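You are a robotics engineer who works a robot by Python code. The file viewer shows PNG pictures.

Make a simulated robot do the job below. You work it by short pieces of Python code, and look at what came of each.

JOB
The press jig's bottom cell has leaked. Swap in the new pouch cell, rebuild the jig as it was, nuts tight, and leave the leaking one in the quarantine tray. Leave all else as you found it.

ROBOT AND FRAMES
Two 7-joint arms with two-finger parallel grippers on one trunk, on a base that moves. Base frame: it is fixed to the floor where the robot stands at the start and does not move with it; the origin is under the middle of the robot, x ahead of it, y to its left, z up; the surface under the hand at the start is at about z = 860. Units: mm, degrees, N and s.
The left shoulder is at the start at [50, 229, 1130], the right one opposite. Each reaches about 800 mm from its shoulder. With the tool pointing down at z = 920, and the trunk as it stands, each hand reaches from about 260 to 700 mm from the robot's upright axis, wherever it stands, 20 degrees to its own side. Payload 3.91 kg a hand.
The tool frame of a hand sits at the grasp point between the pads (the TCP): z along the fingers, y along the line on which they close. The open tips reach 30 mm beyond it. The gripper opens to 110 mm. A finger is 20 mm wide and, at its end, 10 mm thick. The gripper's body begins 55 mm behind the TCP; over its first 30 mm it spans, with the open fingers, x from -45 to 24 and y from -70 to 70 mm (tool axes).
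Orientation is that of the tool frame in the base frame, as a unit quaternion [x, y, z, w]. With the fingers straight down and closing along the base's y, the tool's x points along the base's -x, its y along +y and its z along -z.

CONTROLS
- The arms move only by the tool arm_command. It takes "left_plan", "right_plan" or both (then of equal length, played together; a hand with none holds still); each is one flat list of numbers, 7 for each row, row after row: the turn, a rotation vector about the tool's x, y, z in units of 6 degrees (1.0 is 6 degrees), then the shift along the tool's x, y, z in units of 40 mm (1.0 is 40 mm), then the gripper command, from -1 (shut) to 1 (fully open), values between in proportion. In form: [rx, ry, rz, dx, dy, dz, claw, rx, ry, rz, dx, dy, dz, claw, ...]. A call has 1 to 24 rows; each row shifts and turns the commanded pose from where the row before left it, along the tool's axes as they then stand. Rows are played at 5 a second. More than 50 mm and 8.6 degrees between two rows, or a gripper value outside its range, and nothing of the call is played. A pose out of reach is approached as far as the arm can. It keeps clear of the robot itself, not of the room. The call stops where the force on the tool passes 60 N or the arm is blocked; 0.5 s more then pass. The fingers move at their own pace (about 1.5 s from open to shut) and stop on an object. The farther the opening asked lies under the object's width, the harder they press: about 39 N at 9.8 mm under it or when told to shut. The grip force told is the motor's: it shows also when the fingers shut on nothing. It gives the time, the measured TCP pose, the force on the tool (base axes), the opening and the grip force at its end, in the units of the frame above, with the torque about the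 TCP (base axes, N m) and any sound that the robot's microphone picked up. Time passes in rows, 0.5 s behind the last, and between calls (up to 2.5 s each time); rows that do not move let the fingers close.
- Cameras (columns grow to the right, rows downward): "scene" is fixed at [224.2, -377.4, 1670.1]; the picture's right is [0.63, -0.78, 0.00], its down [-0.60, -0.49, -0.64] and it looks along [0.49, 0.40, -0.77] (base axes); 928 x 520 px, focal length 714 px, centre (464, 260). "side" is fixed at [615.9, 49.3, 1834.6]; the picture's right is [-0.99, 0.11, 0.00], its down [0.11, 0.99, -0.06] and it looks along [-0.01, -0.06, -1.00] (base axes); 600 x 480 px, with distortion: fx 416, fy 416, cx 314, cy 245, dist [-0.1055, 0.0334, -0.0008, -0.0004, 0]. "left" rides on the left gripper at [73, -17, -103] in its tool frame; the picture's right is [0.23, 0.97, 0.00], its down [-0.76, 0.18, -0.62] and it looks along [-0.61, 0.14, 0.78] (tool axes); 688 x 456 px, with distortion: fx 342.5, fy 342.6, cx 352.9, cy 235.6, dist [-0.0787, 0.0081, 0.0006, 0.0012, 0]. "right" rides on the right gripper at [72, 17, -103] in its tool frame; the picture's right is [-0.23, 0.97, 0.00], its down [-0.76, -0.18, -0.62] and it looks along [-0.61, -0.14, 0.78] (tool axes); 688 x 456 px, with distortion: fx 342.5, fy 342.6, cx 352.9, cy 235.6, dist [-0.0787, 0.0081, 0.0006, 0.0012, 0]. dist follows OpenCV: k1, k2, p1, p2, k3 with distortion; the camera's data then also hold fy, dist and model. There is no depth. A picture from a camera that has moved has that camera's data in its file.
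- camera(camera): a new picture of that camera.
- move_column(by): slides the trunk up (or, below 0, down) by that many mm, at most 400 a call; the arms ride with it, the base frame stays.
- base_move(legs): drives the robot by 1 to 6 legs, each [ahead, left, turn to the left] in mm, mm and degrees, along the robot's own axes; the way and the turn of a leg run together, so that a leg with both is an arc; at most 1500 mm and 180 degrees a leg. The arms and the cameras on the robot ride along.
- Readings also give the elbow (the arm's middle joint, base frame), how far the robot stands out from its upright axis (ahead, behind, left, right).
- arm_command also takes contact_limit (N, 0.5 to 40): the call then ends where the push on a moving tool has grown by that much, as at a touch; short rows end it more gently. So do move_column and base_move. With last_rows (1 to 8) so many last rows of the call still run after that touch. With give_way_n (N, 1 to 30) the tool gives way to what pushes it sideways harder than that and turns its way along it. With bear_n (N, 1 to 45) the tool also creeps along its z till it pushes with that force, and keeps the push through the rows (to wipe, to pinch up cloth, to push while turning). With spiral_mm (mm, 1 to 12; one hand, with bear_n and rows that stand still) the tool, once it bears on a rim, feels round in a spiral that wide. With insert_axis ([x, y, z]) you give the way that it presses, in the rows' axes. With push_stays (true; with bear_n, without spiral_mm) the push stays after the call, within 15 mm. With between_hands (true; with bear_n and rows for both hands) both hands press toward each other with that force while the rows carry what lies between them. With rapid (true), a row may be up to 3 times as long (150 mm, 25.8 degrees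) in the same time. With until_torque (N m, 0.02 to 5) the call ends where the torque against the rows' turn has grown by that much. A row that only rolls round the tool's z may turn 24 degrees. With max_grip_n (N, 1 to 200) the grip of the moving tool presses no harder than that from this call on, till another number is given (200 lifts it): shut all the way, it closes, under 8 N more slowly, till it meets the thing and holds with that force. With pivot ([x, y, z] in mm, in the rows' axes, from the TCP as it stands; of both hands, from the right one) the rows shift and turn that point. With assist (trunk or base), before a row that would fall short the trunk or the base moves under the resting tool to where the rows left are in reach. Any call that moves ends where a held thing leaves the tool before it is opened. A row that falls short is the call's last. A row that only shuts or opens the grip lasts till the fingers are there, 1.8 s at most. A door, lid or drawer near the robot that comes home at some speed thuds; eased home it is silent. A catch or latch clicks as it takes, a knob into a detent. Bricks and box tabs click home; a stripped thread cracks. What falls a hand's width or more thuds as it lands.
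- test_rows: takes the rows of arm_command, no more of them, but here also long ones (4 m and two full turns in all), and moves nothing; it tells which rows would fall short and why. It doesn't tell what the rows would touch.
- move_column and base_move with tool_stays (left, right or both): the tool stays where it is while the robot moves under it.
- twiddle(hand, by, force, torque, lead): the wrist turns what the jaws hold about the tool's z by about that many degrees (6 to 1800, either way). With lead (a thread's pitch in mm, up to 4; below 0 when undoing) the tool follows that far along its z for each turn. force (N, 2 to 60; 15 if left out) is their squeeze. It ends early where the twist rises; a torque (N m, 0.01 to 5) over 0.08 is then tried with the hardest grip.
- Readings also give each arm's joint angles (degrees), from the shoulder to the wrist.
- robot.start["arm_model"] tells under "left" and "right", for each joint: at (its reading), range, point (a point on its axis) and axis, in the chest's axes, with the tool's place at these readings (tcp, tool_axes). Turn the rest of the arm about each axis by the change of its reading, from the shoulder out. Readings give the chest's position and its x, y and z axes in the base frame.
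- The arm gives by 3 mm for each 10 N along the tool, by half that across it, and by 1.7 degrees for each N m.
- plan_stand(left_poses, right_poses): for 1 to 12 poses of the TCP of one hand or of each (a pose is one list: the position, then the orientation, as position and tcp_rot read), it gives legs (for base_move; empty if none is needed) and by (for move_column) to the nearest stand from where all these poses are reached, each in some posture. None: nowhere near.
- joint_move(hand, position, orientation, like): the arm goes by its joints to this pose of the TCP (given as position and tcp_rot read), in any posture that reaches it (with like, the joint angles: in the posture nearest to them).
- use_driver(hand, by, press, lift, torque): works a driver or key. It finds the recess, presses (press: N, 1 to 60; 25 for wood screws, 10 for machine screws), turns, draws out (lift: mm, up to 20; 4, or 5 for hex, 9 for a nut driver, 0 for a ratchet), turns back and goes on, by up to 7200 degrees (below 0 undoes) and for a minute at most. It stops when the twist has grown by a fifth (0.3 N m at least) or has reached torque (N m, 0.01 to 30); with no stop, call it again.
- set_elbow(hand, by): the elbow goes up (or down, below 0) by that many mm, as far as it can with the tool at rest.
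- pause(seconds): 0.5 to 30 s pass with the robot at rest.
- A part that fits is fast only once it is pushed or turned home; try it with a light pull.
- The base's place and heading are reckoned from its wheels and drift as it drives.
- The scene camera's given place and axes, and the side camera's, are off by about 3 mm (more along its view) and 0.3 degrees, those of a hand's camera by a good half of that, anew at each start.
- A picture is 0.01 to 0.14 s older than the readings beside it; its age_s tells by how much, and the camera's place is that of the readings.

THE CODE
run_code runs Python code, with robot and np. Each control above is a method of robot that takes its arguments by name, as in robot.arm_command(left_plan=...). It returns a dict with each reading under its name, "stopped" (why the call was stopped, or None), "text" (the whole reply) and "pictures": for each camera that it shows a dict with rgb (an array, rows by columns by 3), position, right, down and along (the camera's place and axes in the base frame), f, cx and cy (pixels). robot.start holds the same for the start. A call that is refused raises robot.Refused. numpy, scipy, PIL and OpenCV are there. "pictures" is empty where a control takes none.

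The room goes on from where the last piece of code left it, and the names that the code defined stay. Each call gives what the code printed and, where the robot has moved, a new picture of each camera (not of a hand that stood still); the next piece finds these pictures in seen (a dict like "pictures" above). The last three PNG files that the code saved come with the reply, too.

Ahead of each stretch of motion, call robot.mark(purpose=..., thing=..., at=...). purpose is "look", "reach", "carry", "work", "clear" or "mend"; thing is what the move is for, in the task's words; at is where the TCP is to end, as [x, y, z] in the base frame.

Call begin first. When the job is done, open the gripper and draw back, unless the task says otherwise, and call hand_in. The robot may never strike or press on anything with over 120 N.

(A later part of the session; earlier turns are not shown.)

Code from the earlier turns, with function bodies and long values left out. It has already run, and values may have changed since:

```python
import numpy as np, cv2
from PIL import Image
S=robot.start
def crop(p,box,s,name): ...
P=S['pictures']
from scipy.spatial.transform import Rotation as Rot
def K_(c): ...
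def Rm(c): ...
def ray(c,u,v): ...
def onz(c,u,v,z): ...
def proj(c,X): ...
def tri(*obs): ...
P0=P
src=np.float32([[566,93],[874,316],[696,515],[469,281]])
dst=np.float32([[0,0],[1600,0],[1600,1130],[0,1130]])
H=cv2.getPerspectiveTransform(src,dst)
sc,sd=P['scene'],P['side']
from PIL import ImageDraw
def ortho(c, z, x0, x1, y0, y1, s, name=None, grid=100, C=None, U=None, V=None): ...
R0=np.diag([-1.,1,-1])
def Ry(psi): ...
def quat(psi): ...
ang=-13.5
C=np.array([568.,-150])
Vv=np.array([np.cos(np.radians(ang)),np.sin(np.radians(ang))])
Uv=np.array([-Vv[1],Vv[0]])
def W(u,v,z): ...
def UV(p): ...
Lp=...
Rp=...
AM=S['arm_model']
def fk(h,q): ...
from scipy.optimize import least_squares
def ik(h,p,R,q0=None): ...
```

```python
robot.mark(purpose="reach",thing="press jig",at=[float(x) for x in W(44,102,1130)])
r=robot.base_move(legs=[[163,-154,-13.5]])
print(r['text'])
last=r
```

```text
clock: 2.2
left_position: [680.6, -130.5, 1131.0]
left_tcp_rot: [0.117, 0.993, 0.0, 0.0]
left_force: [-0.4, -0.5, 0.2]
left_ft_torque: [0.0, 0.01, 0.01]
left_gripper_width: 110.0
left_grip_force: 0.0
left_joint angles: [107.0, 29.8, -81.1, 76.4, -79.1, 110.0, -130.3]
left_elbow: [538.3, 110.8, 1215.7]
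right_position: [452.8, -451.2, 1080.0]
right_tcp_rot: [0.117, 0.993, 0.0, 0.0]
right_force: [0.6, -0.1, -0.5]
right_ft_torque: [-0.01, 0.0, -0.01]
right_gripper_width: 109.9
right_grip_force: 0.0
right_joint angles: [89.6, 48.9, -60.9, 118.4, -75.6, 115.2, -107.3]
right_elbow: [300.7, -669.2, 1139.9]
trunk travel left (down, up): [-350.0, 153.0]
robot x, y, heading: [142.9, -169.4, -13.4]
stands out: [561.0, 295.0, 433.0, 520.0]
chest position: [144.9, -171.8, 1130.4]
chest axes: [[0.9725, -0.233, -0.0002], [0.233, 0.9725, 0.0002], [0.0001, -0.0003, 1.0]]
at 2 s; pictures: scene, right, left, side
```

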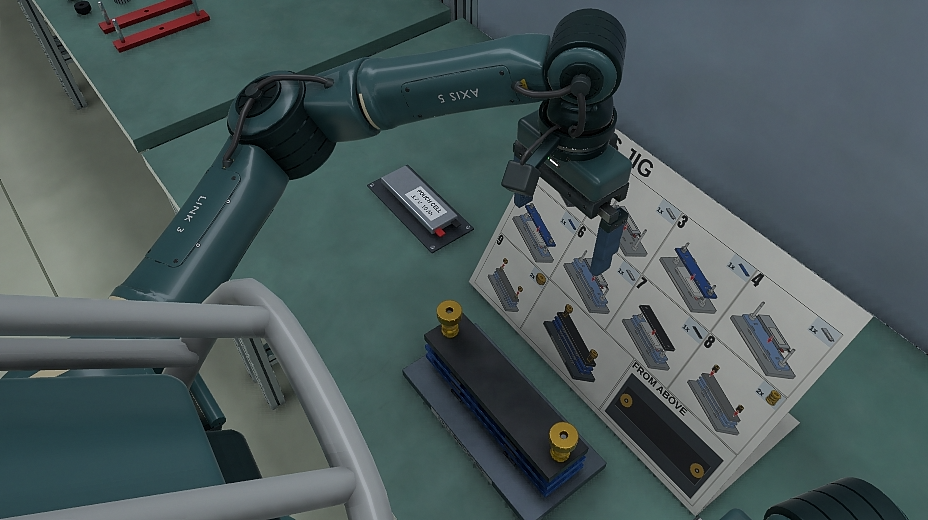

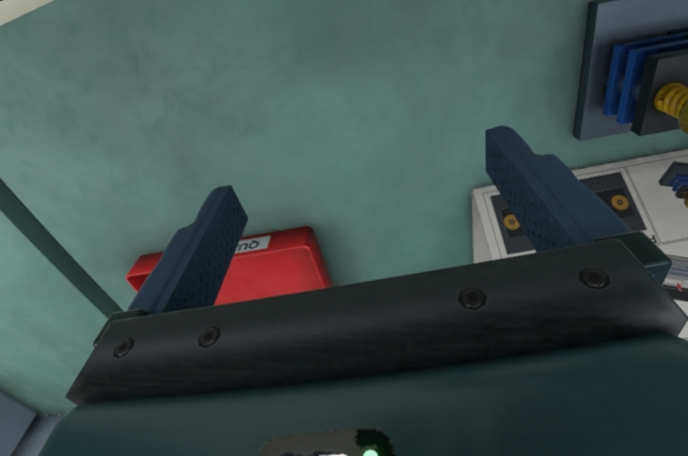

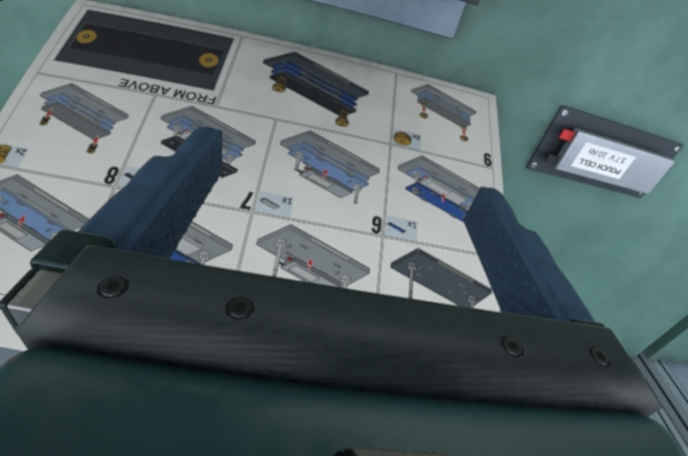

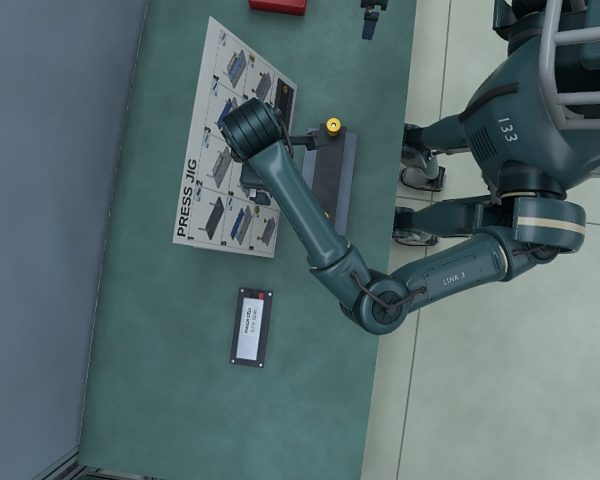

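```python
LOG=[]   # pictures with tool poses
state={'last':r}
GR={'left':110.,'right':110.}
def pose(h,r=None):
    r=r or state['last']; return np.array(r[h+'_position'],float),Rot.from_quat(r[h+'_tcp_rot']).as_matrix()
def yaw_of(R): M=R@R0.T; return np.degrees(np.arctan2(M[1,0],M[0,0]))
def tilt_of(R): return np.degrees(np.array([R[0,2],R[1,2]]))
def rounded(pts,rad):
    pts=[np.array(p,float) for p in pts];out=[pts[0]]
    for a,b,c in zip(pts[:-2],pts[1:-1],pts[2:]):
        la,lc=np.linalg.norm((a-b)[:3]),np.linalg.norm((c-b)[:3])
        ra=min(rad,la*.5)/max(la,1e-6);rc=min(rad,lc*.5)/max(lc,1e-6)
        s,e=b+(a-b)*ra,b+(c-b)*rc
        for t in np.linspace(0,1,12): out.append((1-t)**2*s+2*t*(1-t)*b+t*t*e)
    out.append(pts[-1]);return np.array(out)
def sample(h,wps,step=35,rad=30,n=None,ramp=2.5,dpsi=7.5,start=None):
    # wps: (xyz,psi,width)
    p,R=start or pose(h);psi0=yaw_of(R);psi0+=360*round((wps[0][1]-psi0)/360)
    pts=rounded([np.r_[p,psi0,GR[h]]]+[np.r_[w[0],w[1],w[2]] for w in wps],rad)
    d=np.diff(pts,axis=0);c=np.maximum(np.linalg.norm(d[:,:3],axis=1)/step,np.abs(d[:,3])/dpsi)+1e-9
    s=np.r_[0,np.cumsum(c)]
    def prof(n): k=np.arange(n)+.5; return np.minimum(1,np.minimum(k+.5,n-k+.5)/(ramp+.5))
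    if n is None:
        n=1
        while prof(n).sum()<s[-1]: n+=1
    t=np.cumsum(prof(n));t=t/t[-1]*s[-1]
    return np.stack([np.interp(t,s,pts[:,i]) for i in range(5)],1)
def torows(h,Q,start=None):
    p,R=start or pose(h);rows=[]
    E=Rot.from_matrix(R@Ry(yaw_of(R)).T).as_rotvec()
    for i,q in enumerate(Q):
        R1=Rot.from_rotvec(E*(1-(i+1)/len(Q))).as_matrix()@Ry(q[3])
        rows.append([*(np.degrees(Rot.from_matrix(R.T@R1).as_rotvec())/6),*(R.T@(q[:3]-p)/40),float(np.clip(q[4]/55-1,-1,1))]);p,R=q[:3],R1
    return rows
def flat(rows): return [float(x) for r in rows for x in r]
def show(r,hs=('left','right')):
    print('t',r['clock'],'stopped:',r['stopped'])
    for h in hs:
        p,R=pose(h,r)
        print(' ',h,'uvz',UV(p),'psi %.1f'%yaw_of(R),'tilt',np.round(tilt_of(R),2).tolist(),'F',r[h+'_force'],'T',r[h+'_ft_torque'],'w',r[h+'_gripper_width'],'g',r[h+'_grip_force'],'q',r[h+'_joint angles'])
    keys=('clock','left_','right_','trunk','robot x','stands','chest','at ')
    for l in r['text'].split('\n'):
        if not l.startswith(keys): print('  >',l)
def done(r,hs=('left','right')):
    state['last']=r;show(r,hs);return r
def go(left=None,right=None,hold=0,kw={},test=False,**o):
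    pl={h:w for h,w in (('left',left),('right',right)) if w}
    n=max(len(sample(h,w,**o)) for h,w in pl.items())
    o2=dict(o);o2['n']=n
    rows={h:torows(h,sample(h,w,**o2)) for h,w in pl.items()}
    for h in rows: rows[h]+=[[0]*6+[rows[h][-1][6]]]*hold
    n+=hold
    if test:
        print(n,robot.test_rows(**{h+'_plan':flat(rows[h][:24]) for h in rows})['text']);return
    for i in range(0,n,24):
        r=robot.arm_command(**{h+'_plan':flat(rows[h][i:i+24]) for h in rows},**kw)
        if r['stopped']: break
    for h in pl: GR[h]=pl[h][-1][2]
    return done(r,tuple(pl))
def mark(p,t,at): robot.mark(purpose=p,thing=t,at=[float(x) for x in at])
def snap(h,tag):
    r=robot.camera(camera=h);c=r['pictures'][h];c=dict(c);c['tag']=tag;c['hand']=h
    if h in('left','right'): c['tool']=pose(h,r if h+'_position' in r else None)
    LOG.append(c);return c
cL0=snap('left','stand');cR0=snap('right','stand');cS0=snap('scene','stand')
mark('reach','left nut',W(100,0,1060))
go(left=[(W(100,0,1060),-13.5,70)],right=[(W(-200,-20,1060),-13.5,70)])
cL1=snap('left','overnut');cR1=snap('right','wait')
crop(cL1,(0,0,688,330),2,'a.png');crop(cR1,(300,0,688,300),3,'b.png')
```

```text
t 3.8 stopped: None
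  left uvz [ 100.1    0.3 1060.1] psi -13.4 tilt [0.14, 0.21] F [-1.2, -0.1, 0.1] T [-0.02, 0.0, -0.04] w 69.6 g 0.0 q [105.6, 53.0, -86.6, 111.5, -75.4, 101.3, -119.7]
  right uvz [-201.1  -20.2 1058.9] psi -13.6 tilt [-0.15, -0.33] F [-0.6, 0.2, 0.1] T [-0.04, 0.02, 0.02] w 70.3 g 0.0 q [101.4, 29.9, -80.9, 108.8, -75.5, 100.9, -98.9]
  > left joints allow a turn about the tool's z of: [50.0, -310.0]
  > right joints allow a turn about the tool's z of: [310.0, -70.0]
at 4 s; pictures: scene, right, left, side, a.png, b.png
```

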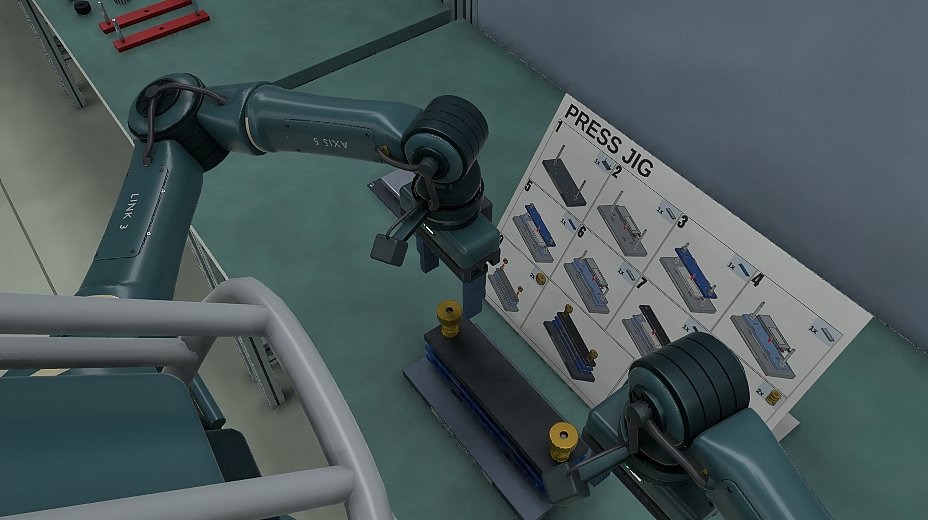

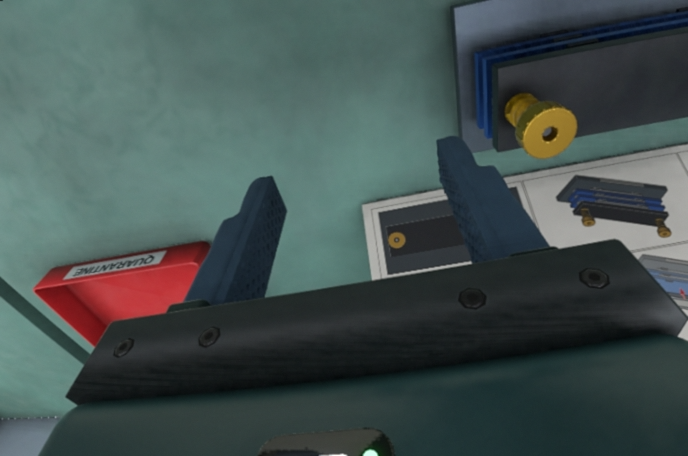

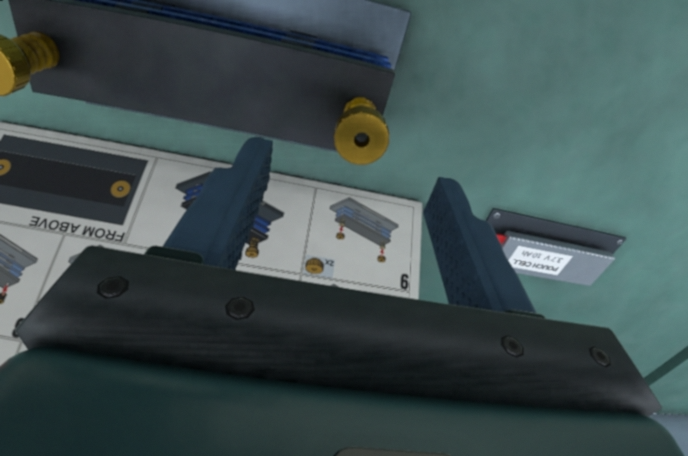

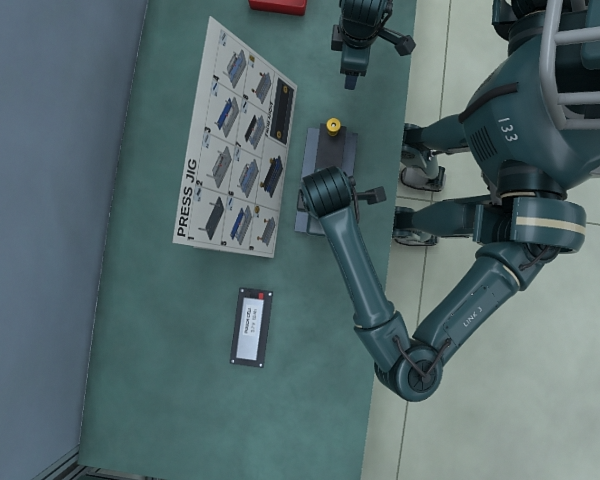

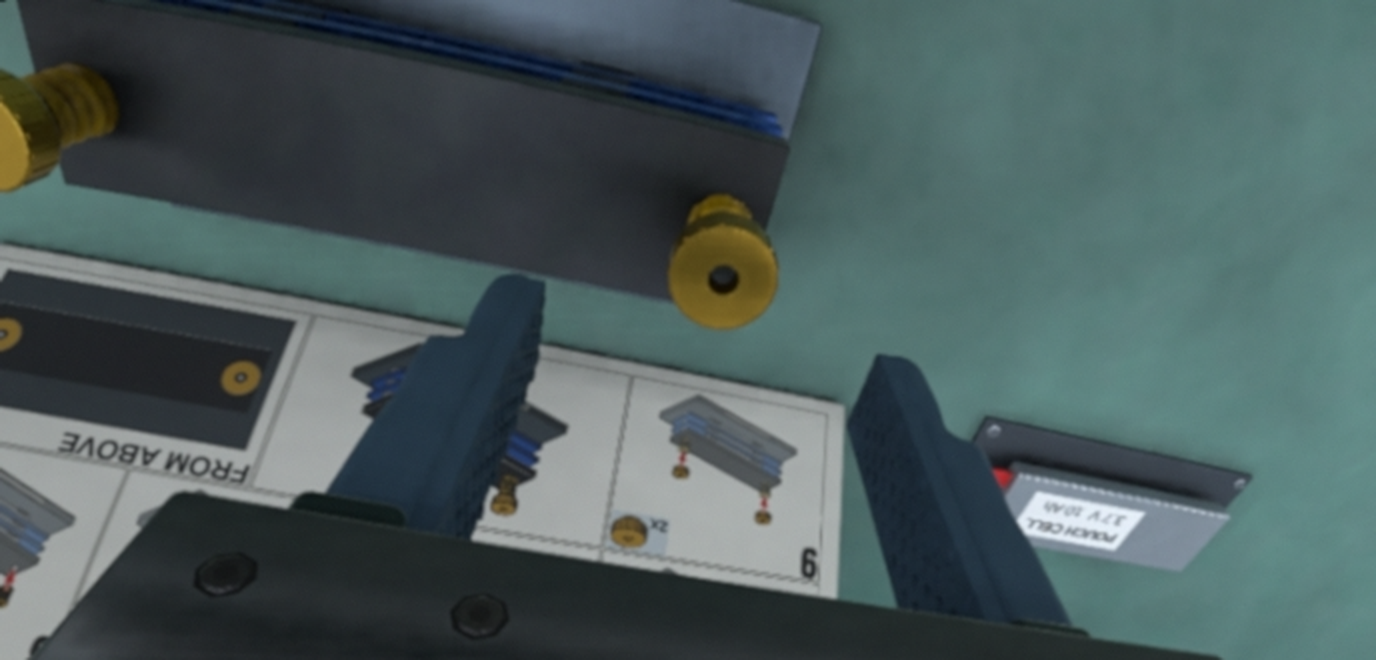

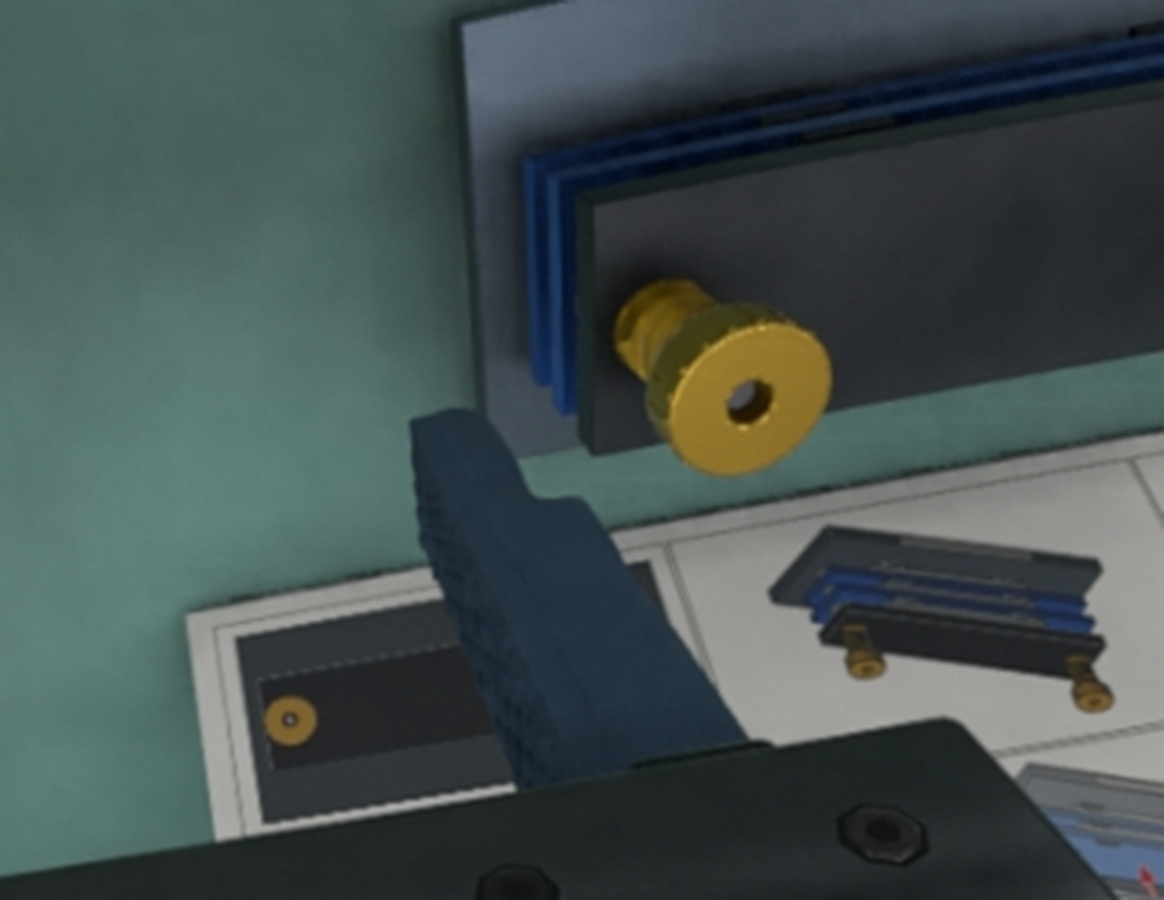

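```python
def zoom(c,box,s,pts=None,gain=1.0,lines=None,gamma=1.0):
    x0,y0,x1,y1=box
    M=np.array([[s,0,-x0*s],[0,s,-y0*s]],float)   # picture px (x0+i/s, y0+j/s)
    a=cv2.warpAffine(c['rgb'],M,(int((x1-x0)*s),int((y1-y0)*s)),flags=cv2.INTER_CUBIC)
    a=np.clip(255*(a/255.)**gamma*gain,0,255).astype(np.uint8)
    im=Image.fromarray(a);D=ImageDraw.Draw(im,'RGBA')
    st=10 if s>=5 else 20 if s>2.5 else 50
    for x in range(int(np.ceil(x0/st))*st,int(x1),st): D.line([((x-x0)*s,0),((x-x0)*s,8)],fill=(255,255,0));D.text(((x-x0)*s+2,8),str(x),fill=(255,255,0))
    for y in range(int(np.ceil(y0/st))*st,int(y1),st): D.line([(0,(y-y0)*s),(8,(y-y0)*s)],fill=(255,255,0));D.text((10,(y-y0)*s-5),str(y),fill=(255,255,0))
    if pts is not None:
        for u,v in pts: X,Y=(u-x0)*s,(v-y0)*s;D.ellipse([X-2,Y-2,X+2,Y+2],fill=(255,0,0))
    if lines is not None:
        for L in lines: D.line([((u-x0)*s,(v-y0)*s) for u,v in L],fill=(255,0,0,200))
    return im
def hcat(ims,name,vertical=False):
    if vertical:
        o=Image.new('RGB',(max(i.width for i in ims),sum(i.height for i in ims)));y=0
        for i in ims:o.paste(i,(0,y));y+=i.height
    else:
        o=Image.new('RGB',(sum(i.width for i in ims),max(i.height for i in ims)));x=0
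        for i in ims:o.paste(i,(x,0));x+=i.width
    if name:o.save(name)
    return o
def fingerlines(c,w):
    p,R=c['tool'];L=[]
    for s in(-1,1):
        L.append(proj(c,[p+R@np.array(x) for x in [(10,s*w/2,-30),(10,s*w/2,30),(-10,s*w/2,30),(-10,s*w/2,-30)]]))
        L.append(proj(c,[p+R@np.array(x) for x in [(10,s*w/2,30),(10,s*(w/2+10),30)]]))
    return L
for c in LOG:
    if 'tool' in c:
        p,R=c['tool'];print(c['hand'],c['tag'],R.T@(c['position']-p),np.round(Rm(c)@R,4).tolist())
hcat([zoom(cL0,(170,110,250,220),7,lines=fingerlines(cL0,110),gain=1.6),zoom(cL0,(450,170,530,280),7,lines=fingerlines(cL0,110),gain=1.6)],'a.png')
hcat([zoom(cR0,(190,170,270,280),7,lines=fingerlines(cR0,110),gain=1.6),zoom(cR0,(465,110,545,220),7,lines=fingerlines(cR0,110),gain=1.6)],'b.png')
hcat([zoom(cL1,(320,0,430,180),6,gamma=.7),zoom(cR1,(440,0,590,180),6,gamma=.7)],'c.png')
```

```text
left stand [  72.4  -15.7 -103.4] [[0.2271, 0.9739, -0.001], [-0.7623, 0.1771, -0.6226], [-0.6061, 0.1421, 0.7826]]
right stand [  71.9   18.3 -104.5] [[-0.2279, 0.9737, -0.0002], [-0.7611, -0.1783, -0.6236], [-0.6072, -0.142, 0.7817]]
left overnut [  72.9  -15.7 -102.8] [[0.229, 0.9734, 0.0003], [-0.7615, 0.1793, -0.6229], [-0.6064, 0.1424, 0.7823]]
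right wait [  72.    18.5 -103.6] [[-0.2274, 0.9738, -0.0008], [-0.762, -0.1784, -0.6225], [-0.6063, -0.1409, 0.7827]]
at 4 s; pictures: a.png, b.png, c.png
```

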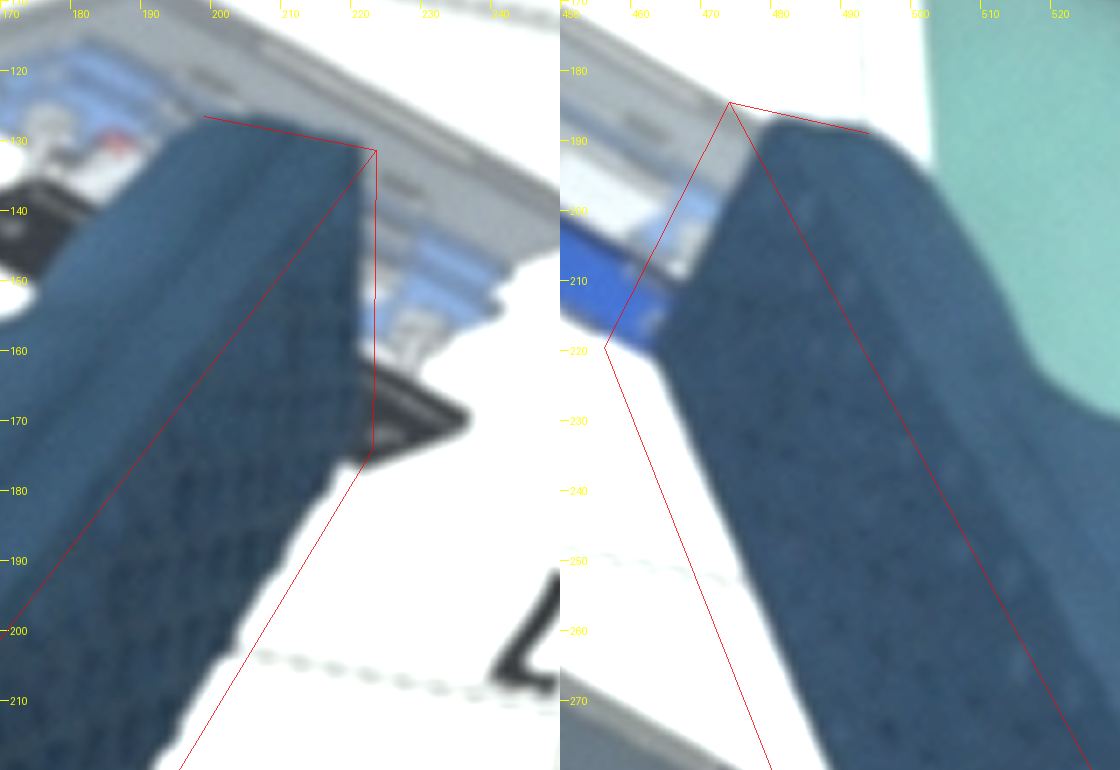

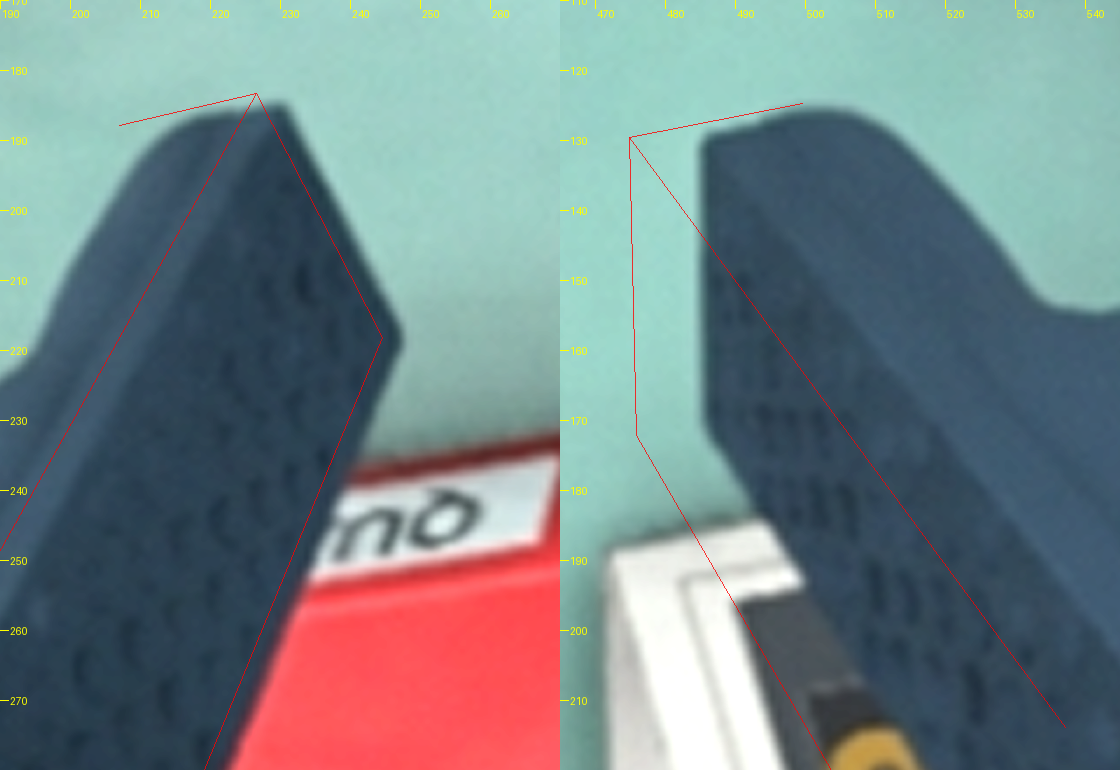

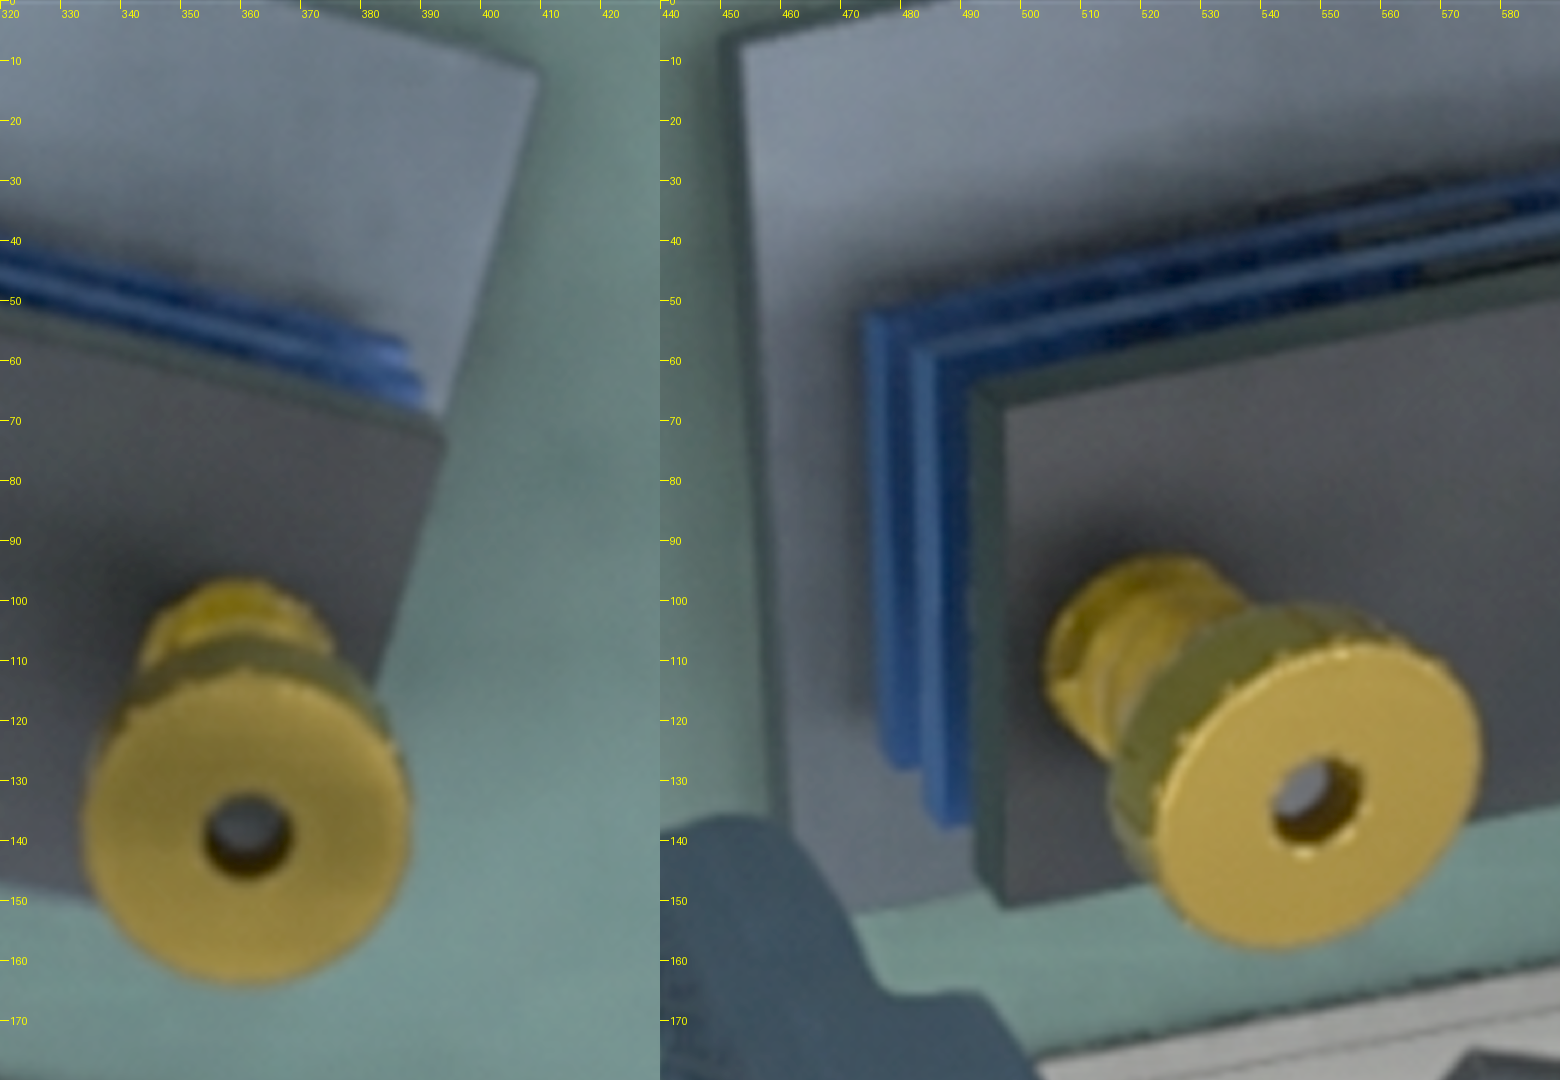

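```python
hcat([zoom(cL1,(235,125,295,205),9,gamma=.6),zoom(cL1,(410,165,470,245),9,gamma=.6)],'a.png')
hcat([zoom(cR1,(240,165,300,245),9,gamma=.6),zoom(cR1,(420,125,480,205),9,gamma=.6)],'b.png')
hcat([zoom(P0['left'],(190,115,250,195),9,gamma=.6),zoom(P0['left'],(450,170,510,250),9,gamma=.6),zoom(P0['right'],(470,115,530,195),9,gamma=.6)],'c.png')
for i in range(3):
    rr=robot.camera(camera='left');print(rr.get('left_position'),rr['pictures']['left']['position'],rr['pictures']['left']['along'].tolist(),rr.get('clock'))
print(rr['text'])
```

```text
None [ 516.9  -51.4 1162.7] [0.6248, 0.0005, -0.7807] None
None [ 516.9  -51.4 1162.7] [0.6248, 0.0005, -0.7807] None
None [ 516.9  -51.4 1162.7] [0.6248, 0.0005, -0.7807] None
taken
at 4 s; pictures: a.png, b.png, c.png
```

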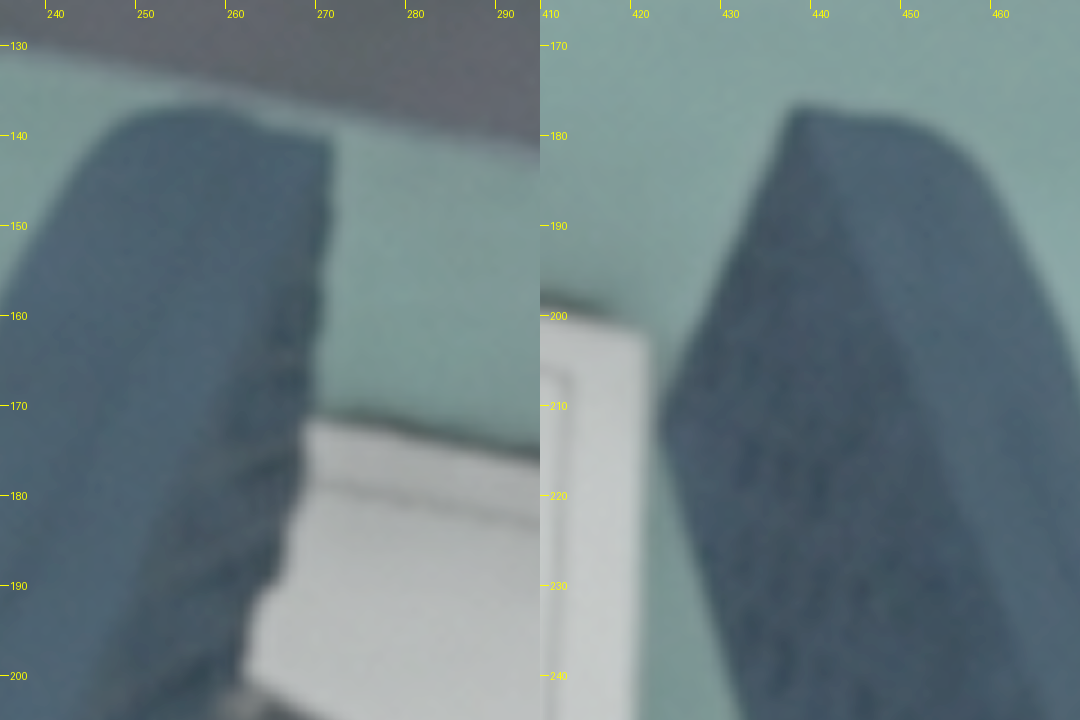

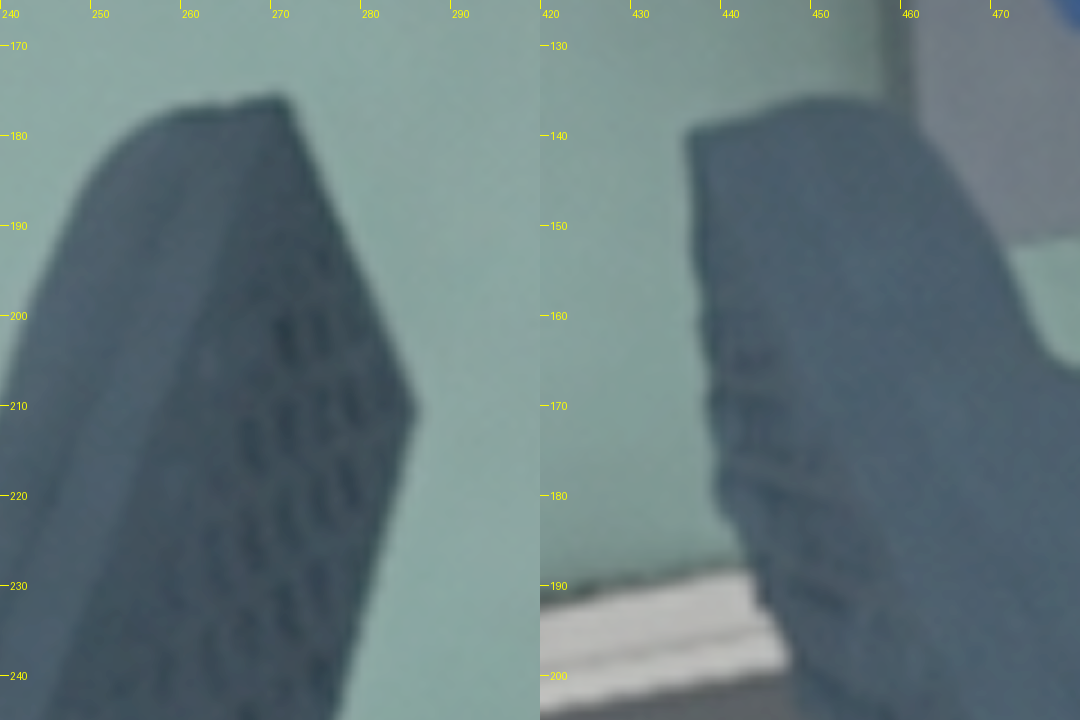

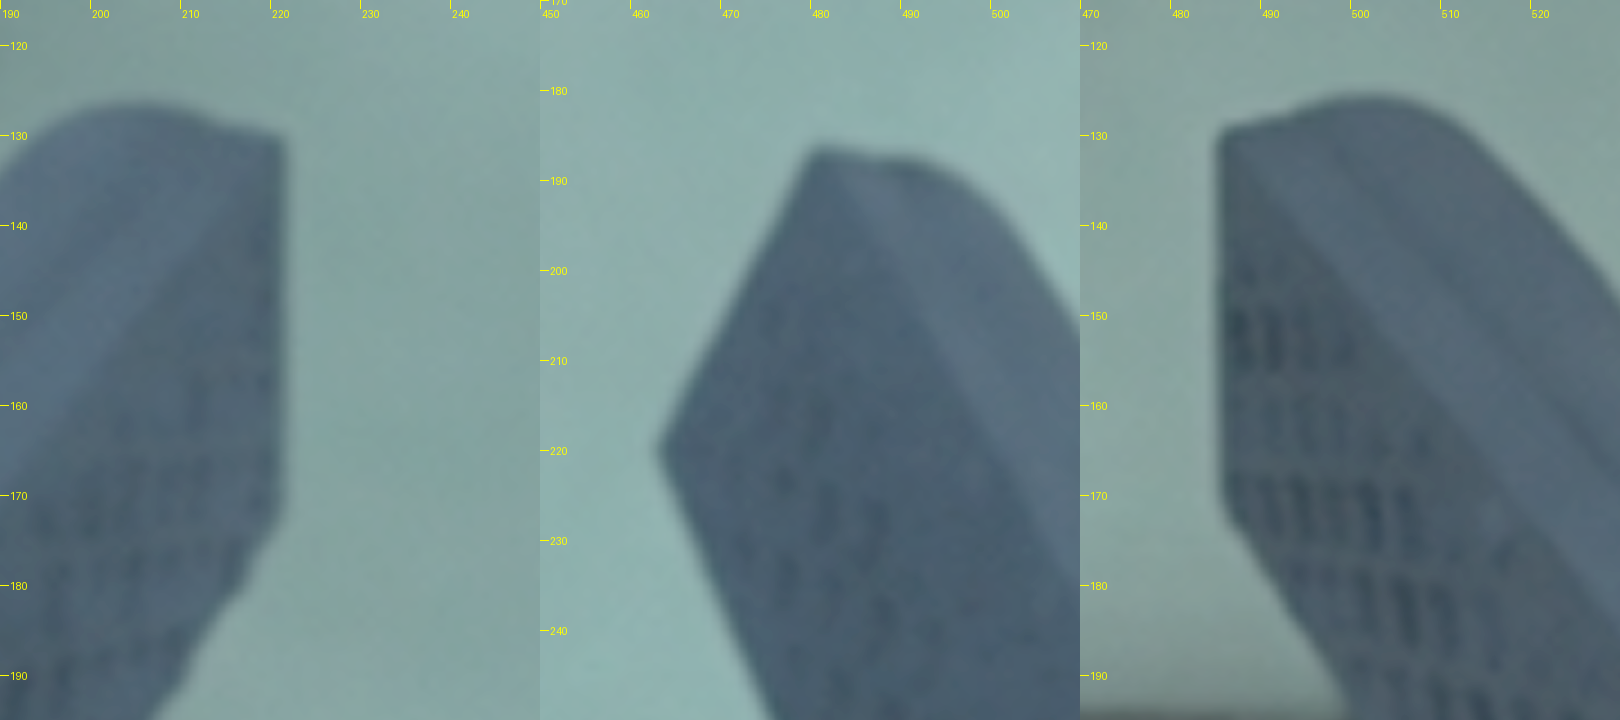

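```python
NOM={'left':(np.array([72.5,-16.8,-103.3]),np.array([[0.2277,0.9737,0],[-0.7618,0.1782,-0.6228],[-0.6064,0.1418,0.7824]])),
     'right':(np.array([72.5,16.8,-103.3]),np.array([[-0.2277,0.9737,0],[-0.7618,-0.1782,-0.6228],[-0.6064,-0.1418,0.7824]]))}
FO={'left':[(1,-1,110,221.8,129.9),(-1,-1,110,221.5,172.2),(1,1,110,480.1,185.8),(-1,1,110,462.8,220.2),(1,-1,70,272.2,140),(1,1,70,437.9,176.2),(-1,1,70,422.9,211.8)],
    'right':[(1,-1,110,230.7,184.5),(-1,-1,110,247.6,218.7),(1,1,110,485.2,129.2),(-1,1,110,485.7,171.3),(1,-1,70,271.6,175.2),(-1,-1,70,286.6,210.6),(1,1,70,436,139.2),(-1,1,70,439.4,181)]}
def mkcam(base,pos,M):
    c=dict(base);c['position']=pos;c['right'],c['down'],c['along']=M;return c
def mount(h,x): return NOM[h][0]+x[:3],NOM[h][1]@Rot.from_rotvec(np.radians(x[3:6])).as_matrix().T
def fres(x,sh,h):
    pos,M=mount(h,x);c=mkcam(cL0,pos,M);o=np.array(FO[h])
    X=np.c_[o[:,0]*sh[1],o[:,1]*(o[:,2]/2+sh[0]),np.full(len(o),sh[2])]
    return ((proj(c,X)-o[:,3:])/0.4).ravel()
def f(x):
    return np.r_[fres(x[:6],x[12:],'left'),fres(x[6:12],x[12:],'right'),x[:3]/1.7,x[3:6]/.2,x[6:9]/1.7,x[9:12]/.2,x[12]/1,(x[13]-10)/.5,(x[14]-30)/.7]
sol=least_squares(f,np.r_[np.zeros(13),10,30]);print(np.round(sol.x,2).tolist(),np.round(sol.fun,1))
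MX={'left':sol.x[:6],'right':sol.x[6:12]}
def fix(c,tool=None):
    h=c['hand']
    if h not in MX: return c
    p,R=tool or c['tool']
    if tool is None:
        R2=Rm(c).T@NOM[h][1];R=Rot.from_matrix([R,R2]).mean().as_matrix()
        p=(p+c['position']-R@NOM[h][0])/2
    pos,M=mount(h,MX[h]);return mkcam(c,p+R@pos,M@R.T)
for k in('left','right'): P0[k]=dict(P0[k]);P0[k]['hand']=k;P0[k]['tool']=pose(k,S)
a,b=fix(cL1),fix(cR1)
for z in (978,982,986): print(z,UV(onz(a,361.4,139.3,z)),UV(onz(b,549.5,133.7,z)))
for z in (930,935,940): print(z,UV(onz(a,394.5,74.5,z)),UV(onz(a,32,91,z)),UV(onz(b,497.5,68.5,z)),UV(onz(b,497.3,151.5,z)))
hcat([zoom(cL1,(0,0,110,110),6,gamma=.7),zoom(cR0,(565,0,688,150),6,gamma=.7)],'a.png')
zoom(cS0,(395,290,615,520),6,gamma=.7).save('b.png')
hcat([zoom(P0['left'],(40,40,180,165),6,gamma=.7),zoom(P0['right'],(320,185,440,295),6,gamma=.7)],'c.png')
```

```text
[-1.94, 0.47, 2.29, 0.04, -0.01, -0.07, -1.1, -1.21, 0.13, 0.08, 0.04, 0.09, 0.66, 9.69, 29.59] [ 0.6  0.1  0.4  0.1  0.7 -0.5 -1.4 -0.1 -0.8  0.2  1.  -0.5 -0.6  0.7
 -1.2  0.1  0.4 -0.   0.1  0.8 -0.5  0.1  0.2 -0.3  0.4  0.2 -0.3  1.
  0.9 -2.  -1.1  0.3  1.3  0.2 -0.1 -0.4 -0.6 -0.7  0.1  0.4  0.2  0.5
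  0.7 -0.6 -0.6]
978 [106.8   3.2 978. ] [-93.2   4.1 978. ]
982 [106.3   1.6 982. ] [-95.2   2.  982. ]
986 [105.8  -0.  986. ] [-97.1  -0.1 986. ]
930 [122.5 -24.8 930. ] [-118.1   35.1  930. ] [-107.1  -23.7  930. ] [-106.8   35.2  930. ]
935 [121.7 -25.7 935. ] [-113.8   32.8  935. ] [-108.7  -25.1  935. ] [-108.5   32.4  935. ]
940 [120.8 -26.7 940. ] [-109.4   30.5  940. ] [-110.4  -26.6  940. ] [-110.1   29.7  940. ]
at 4 s; pictures: a.png, b.png, c.png
```

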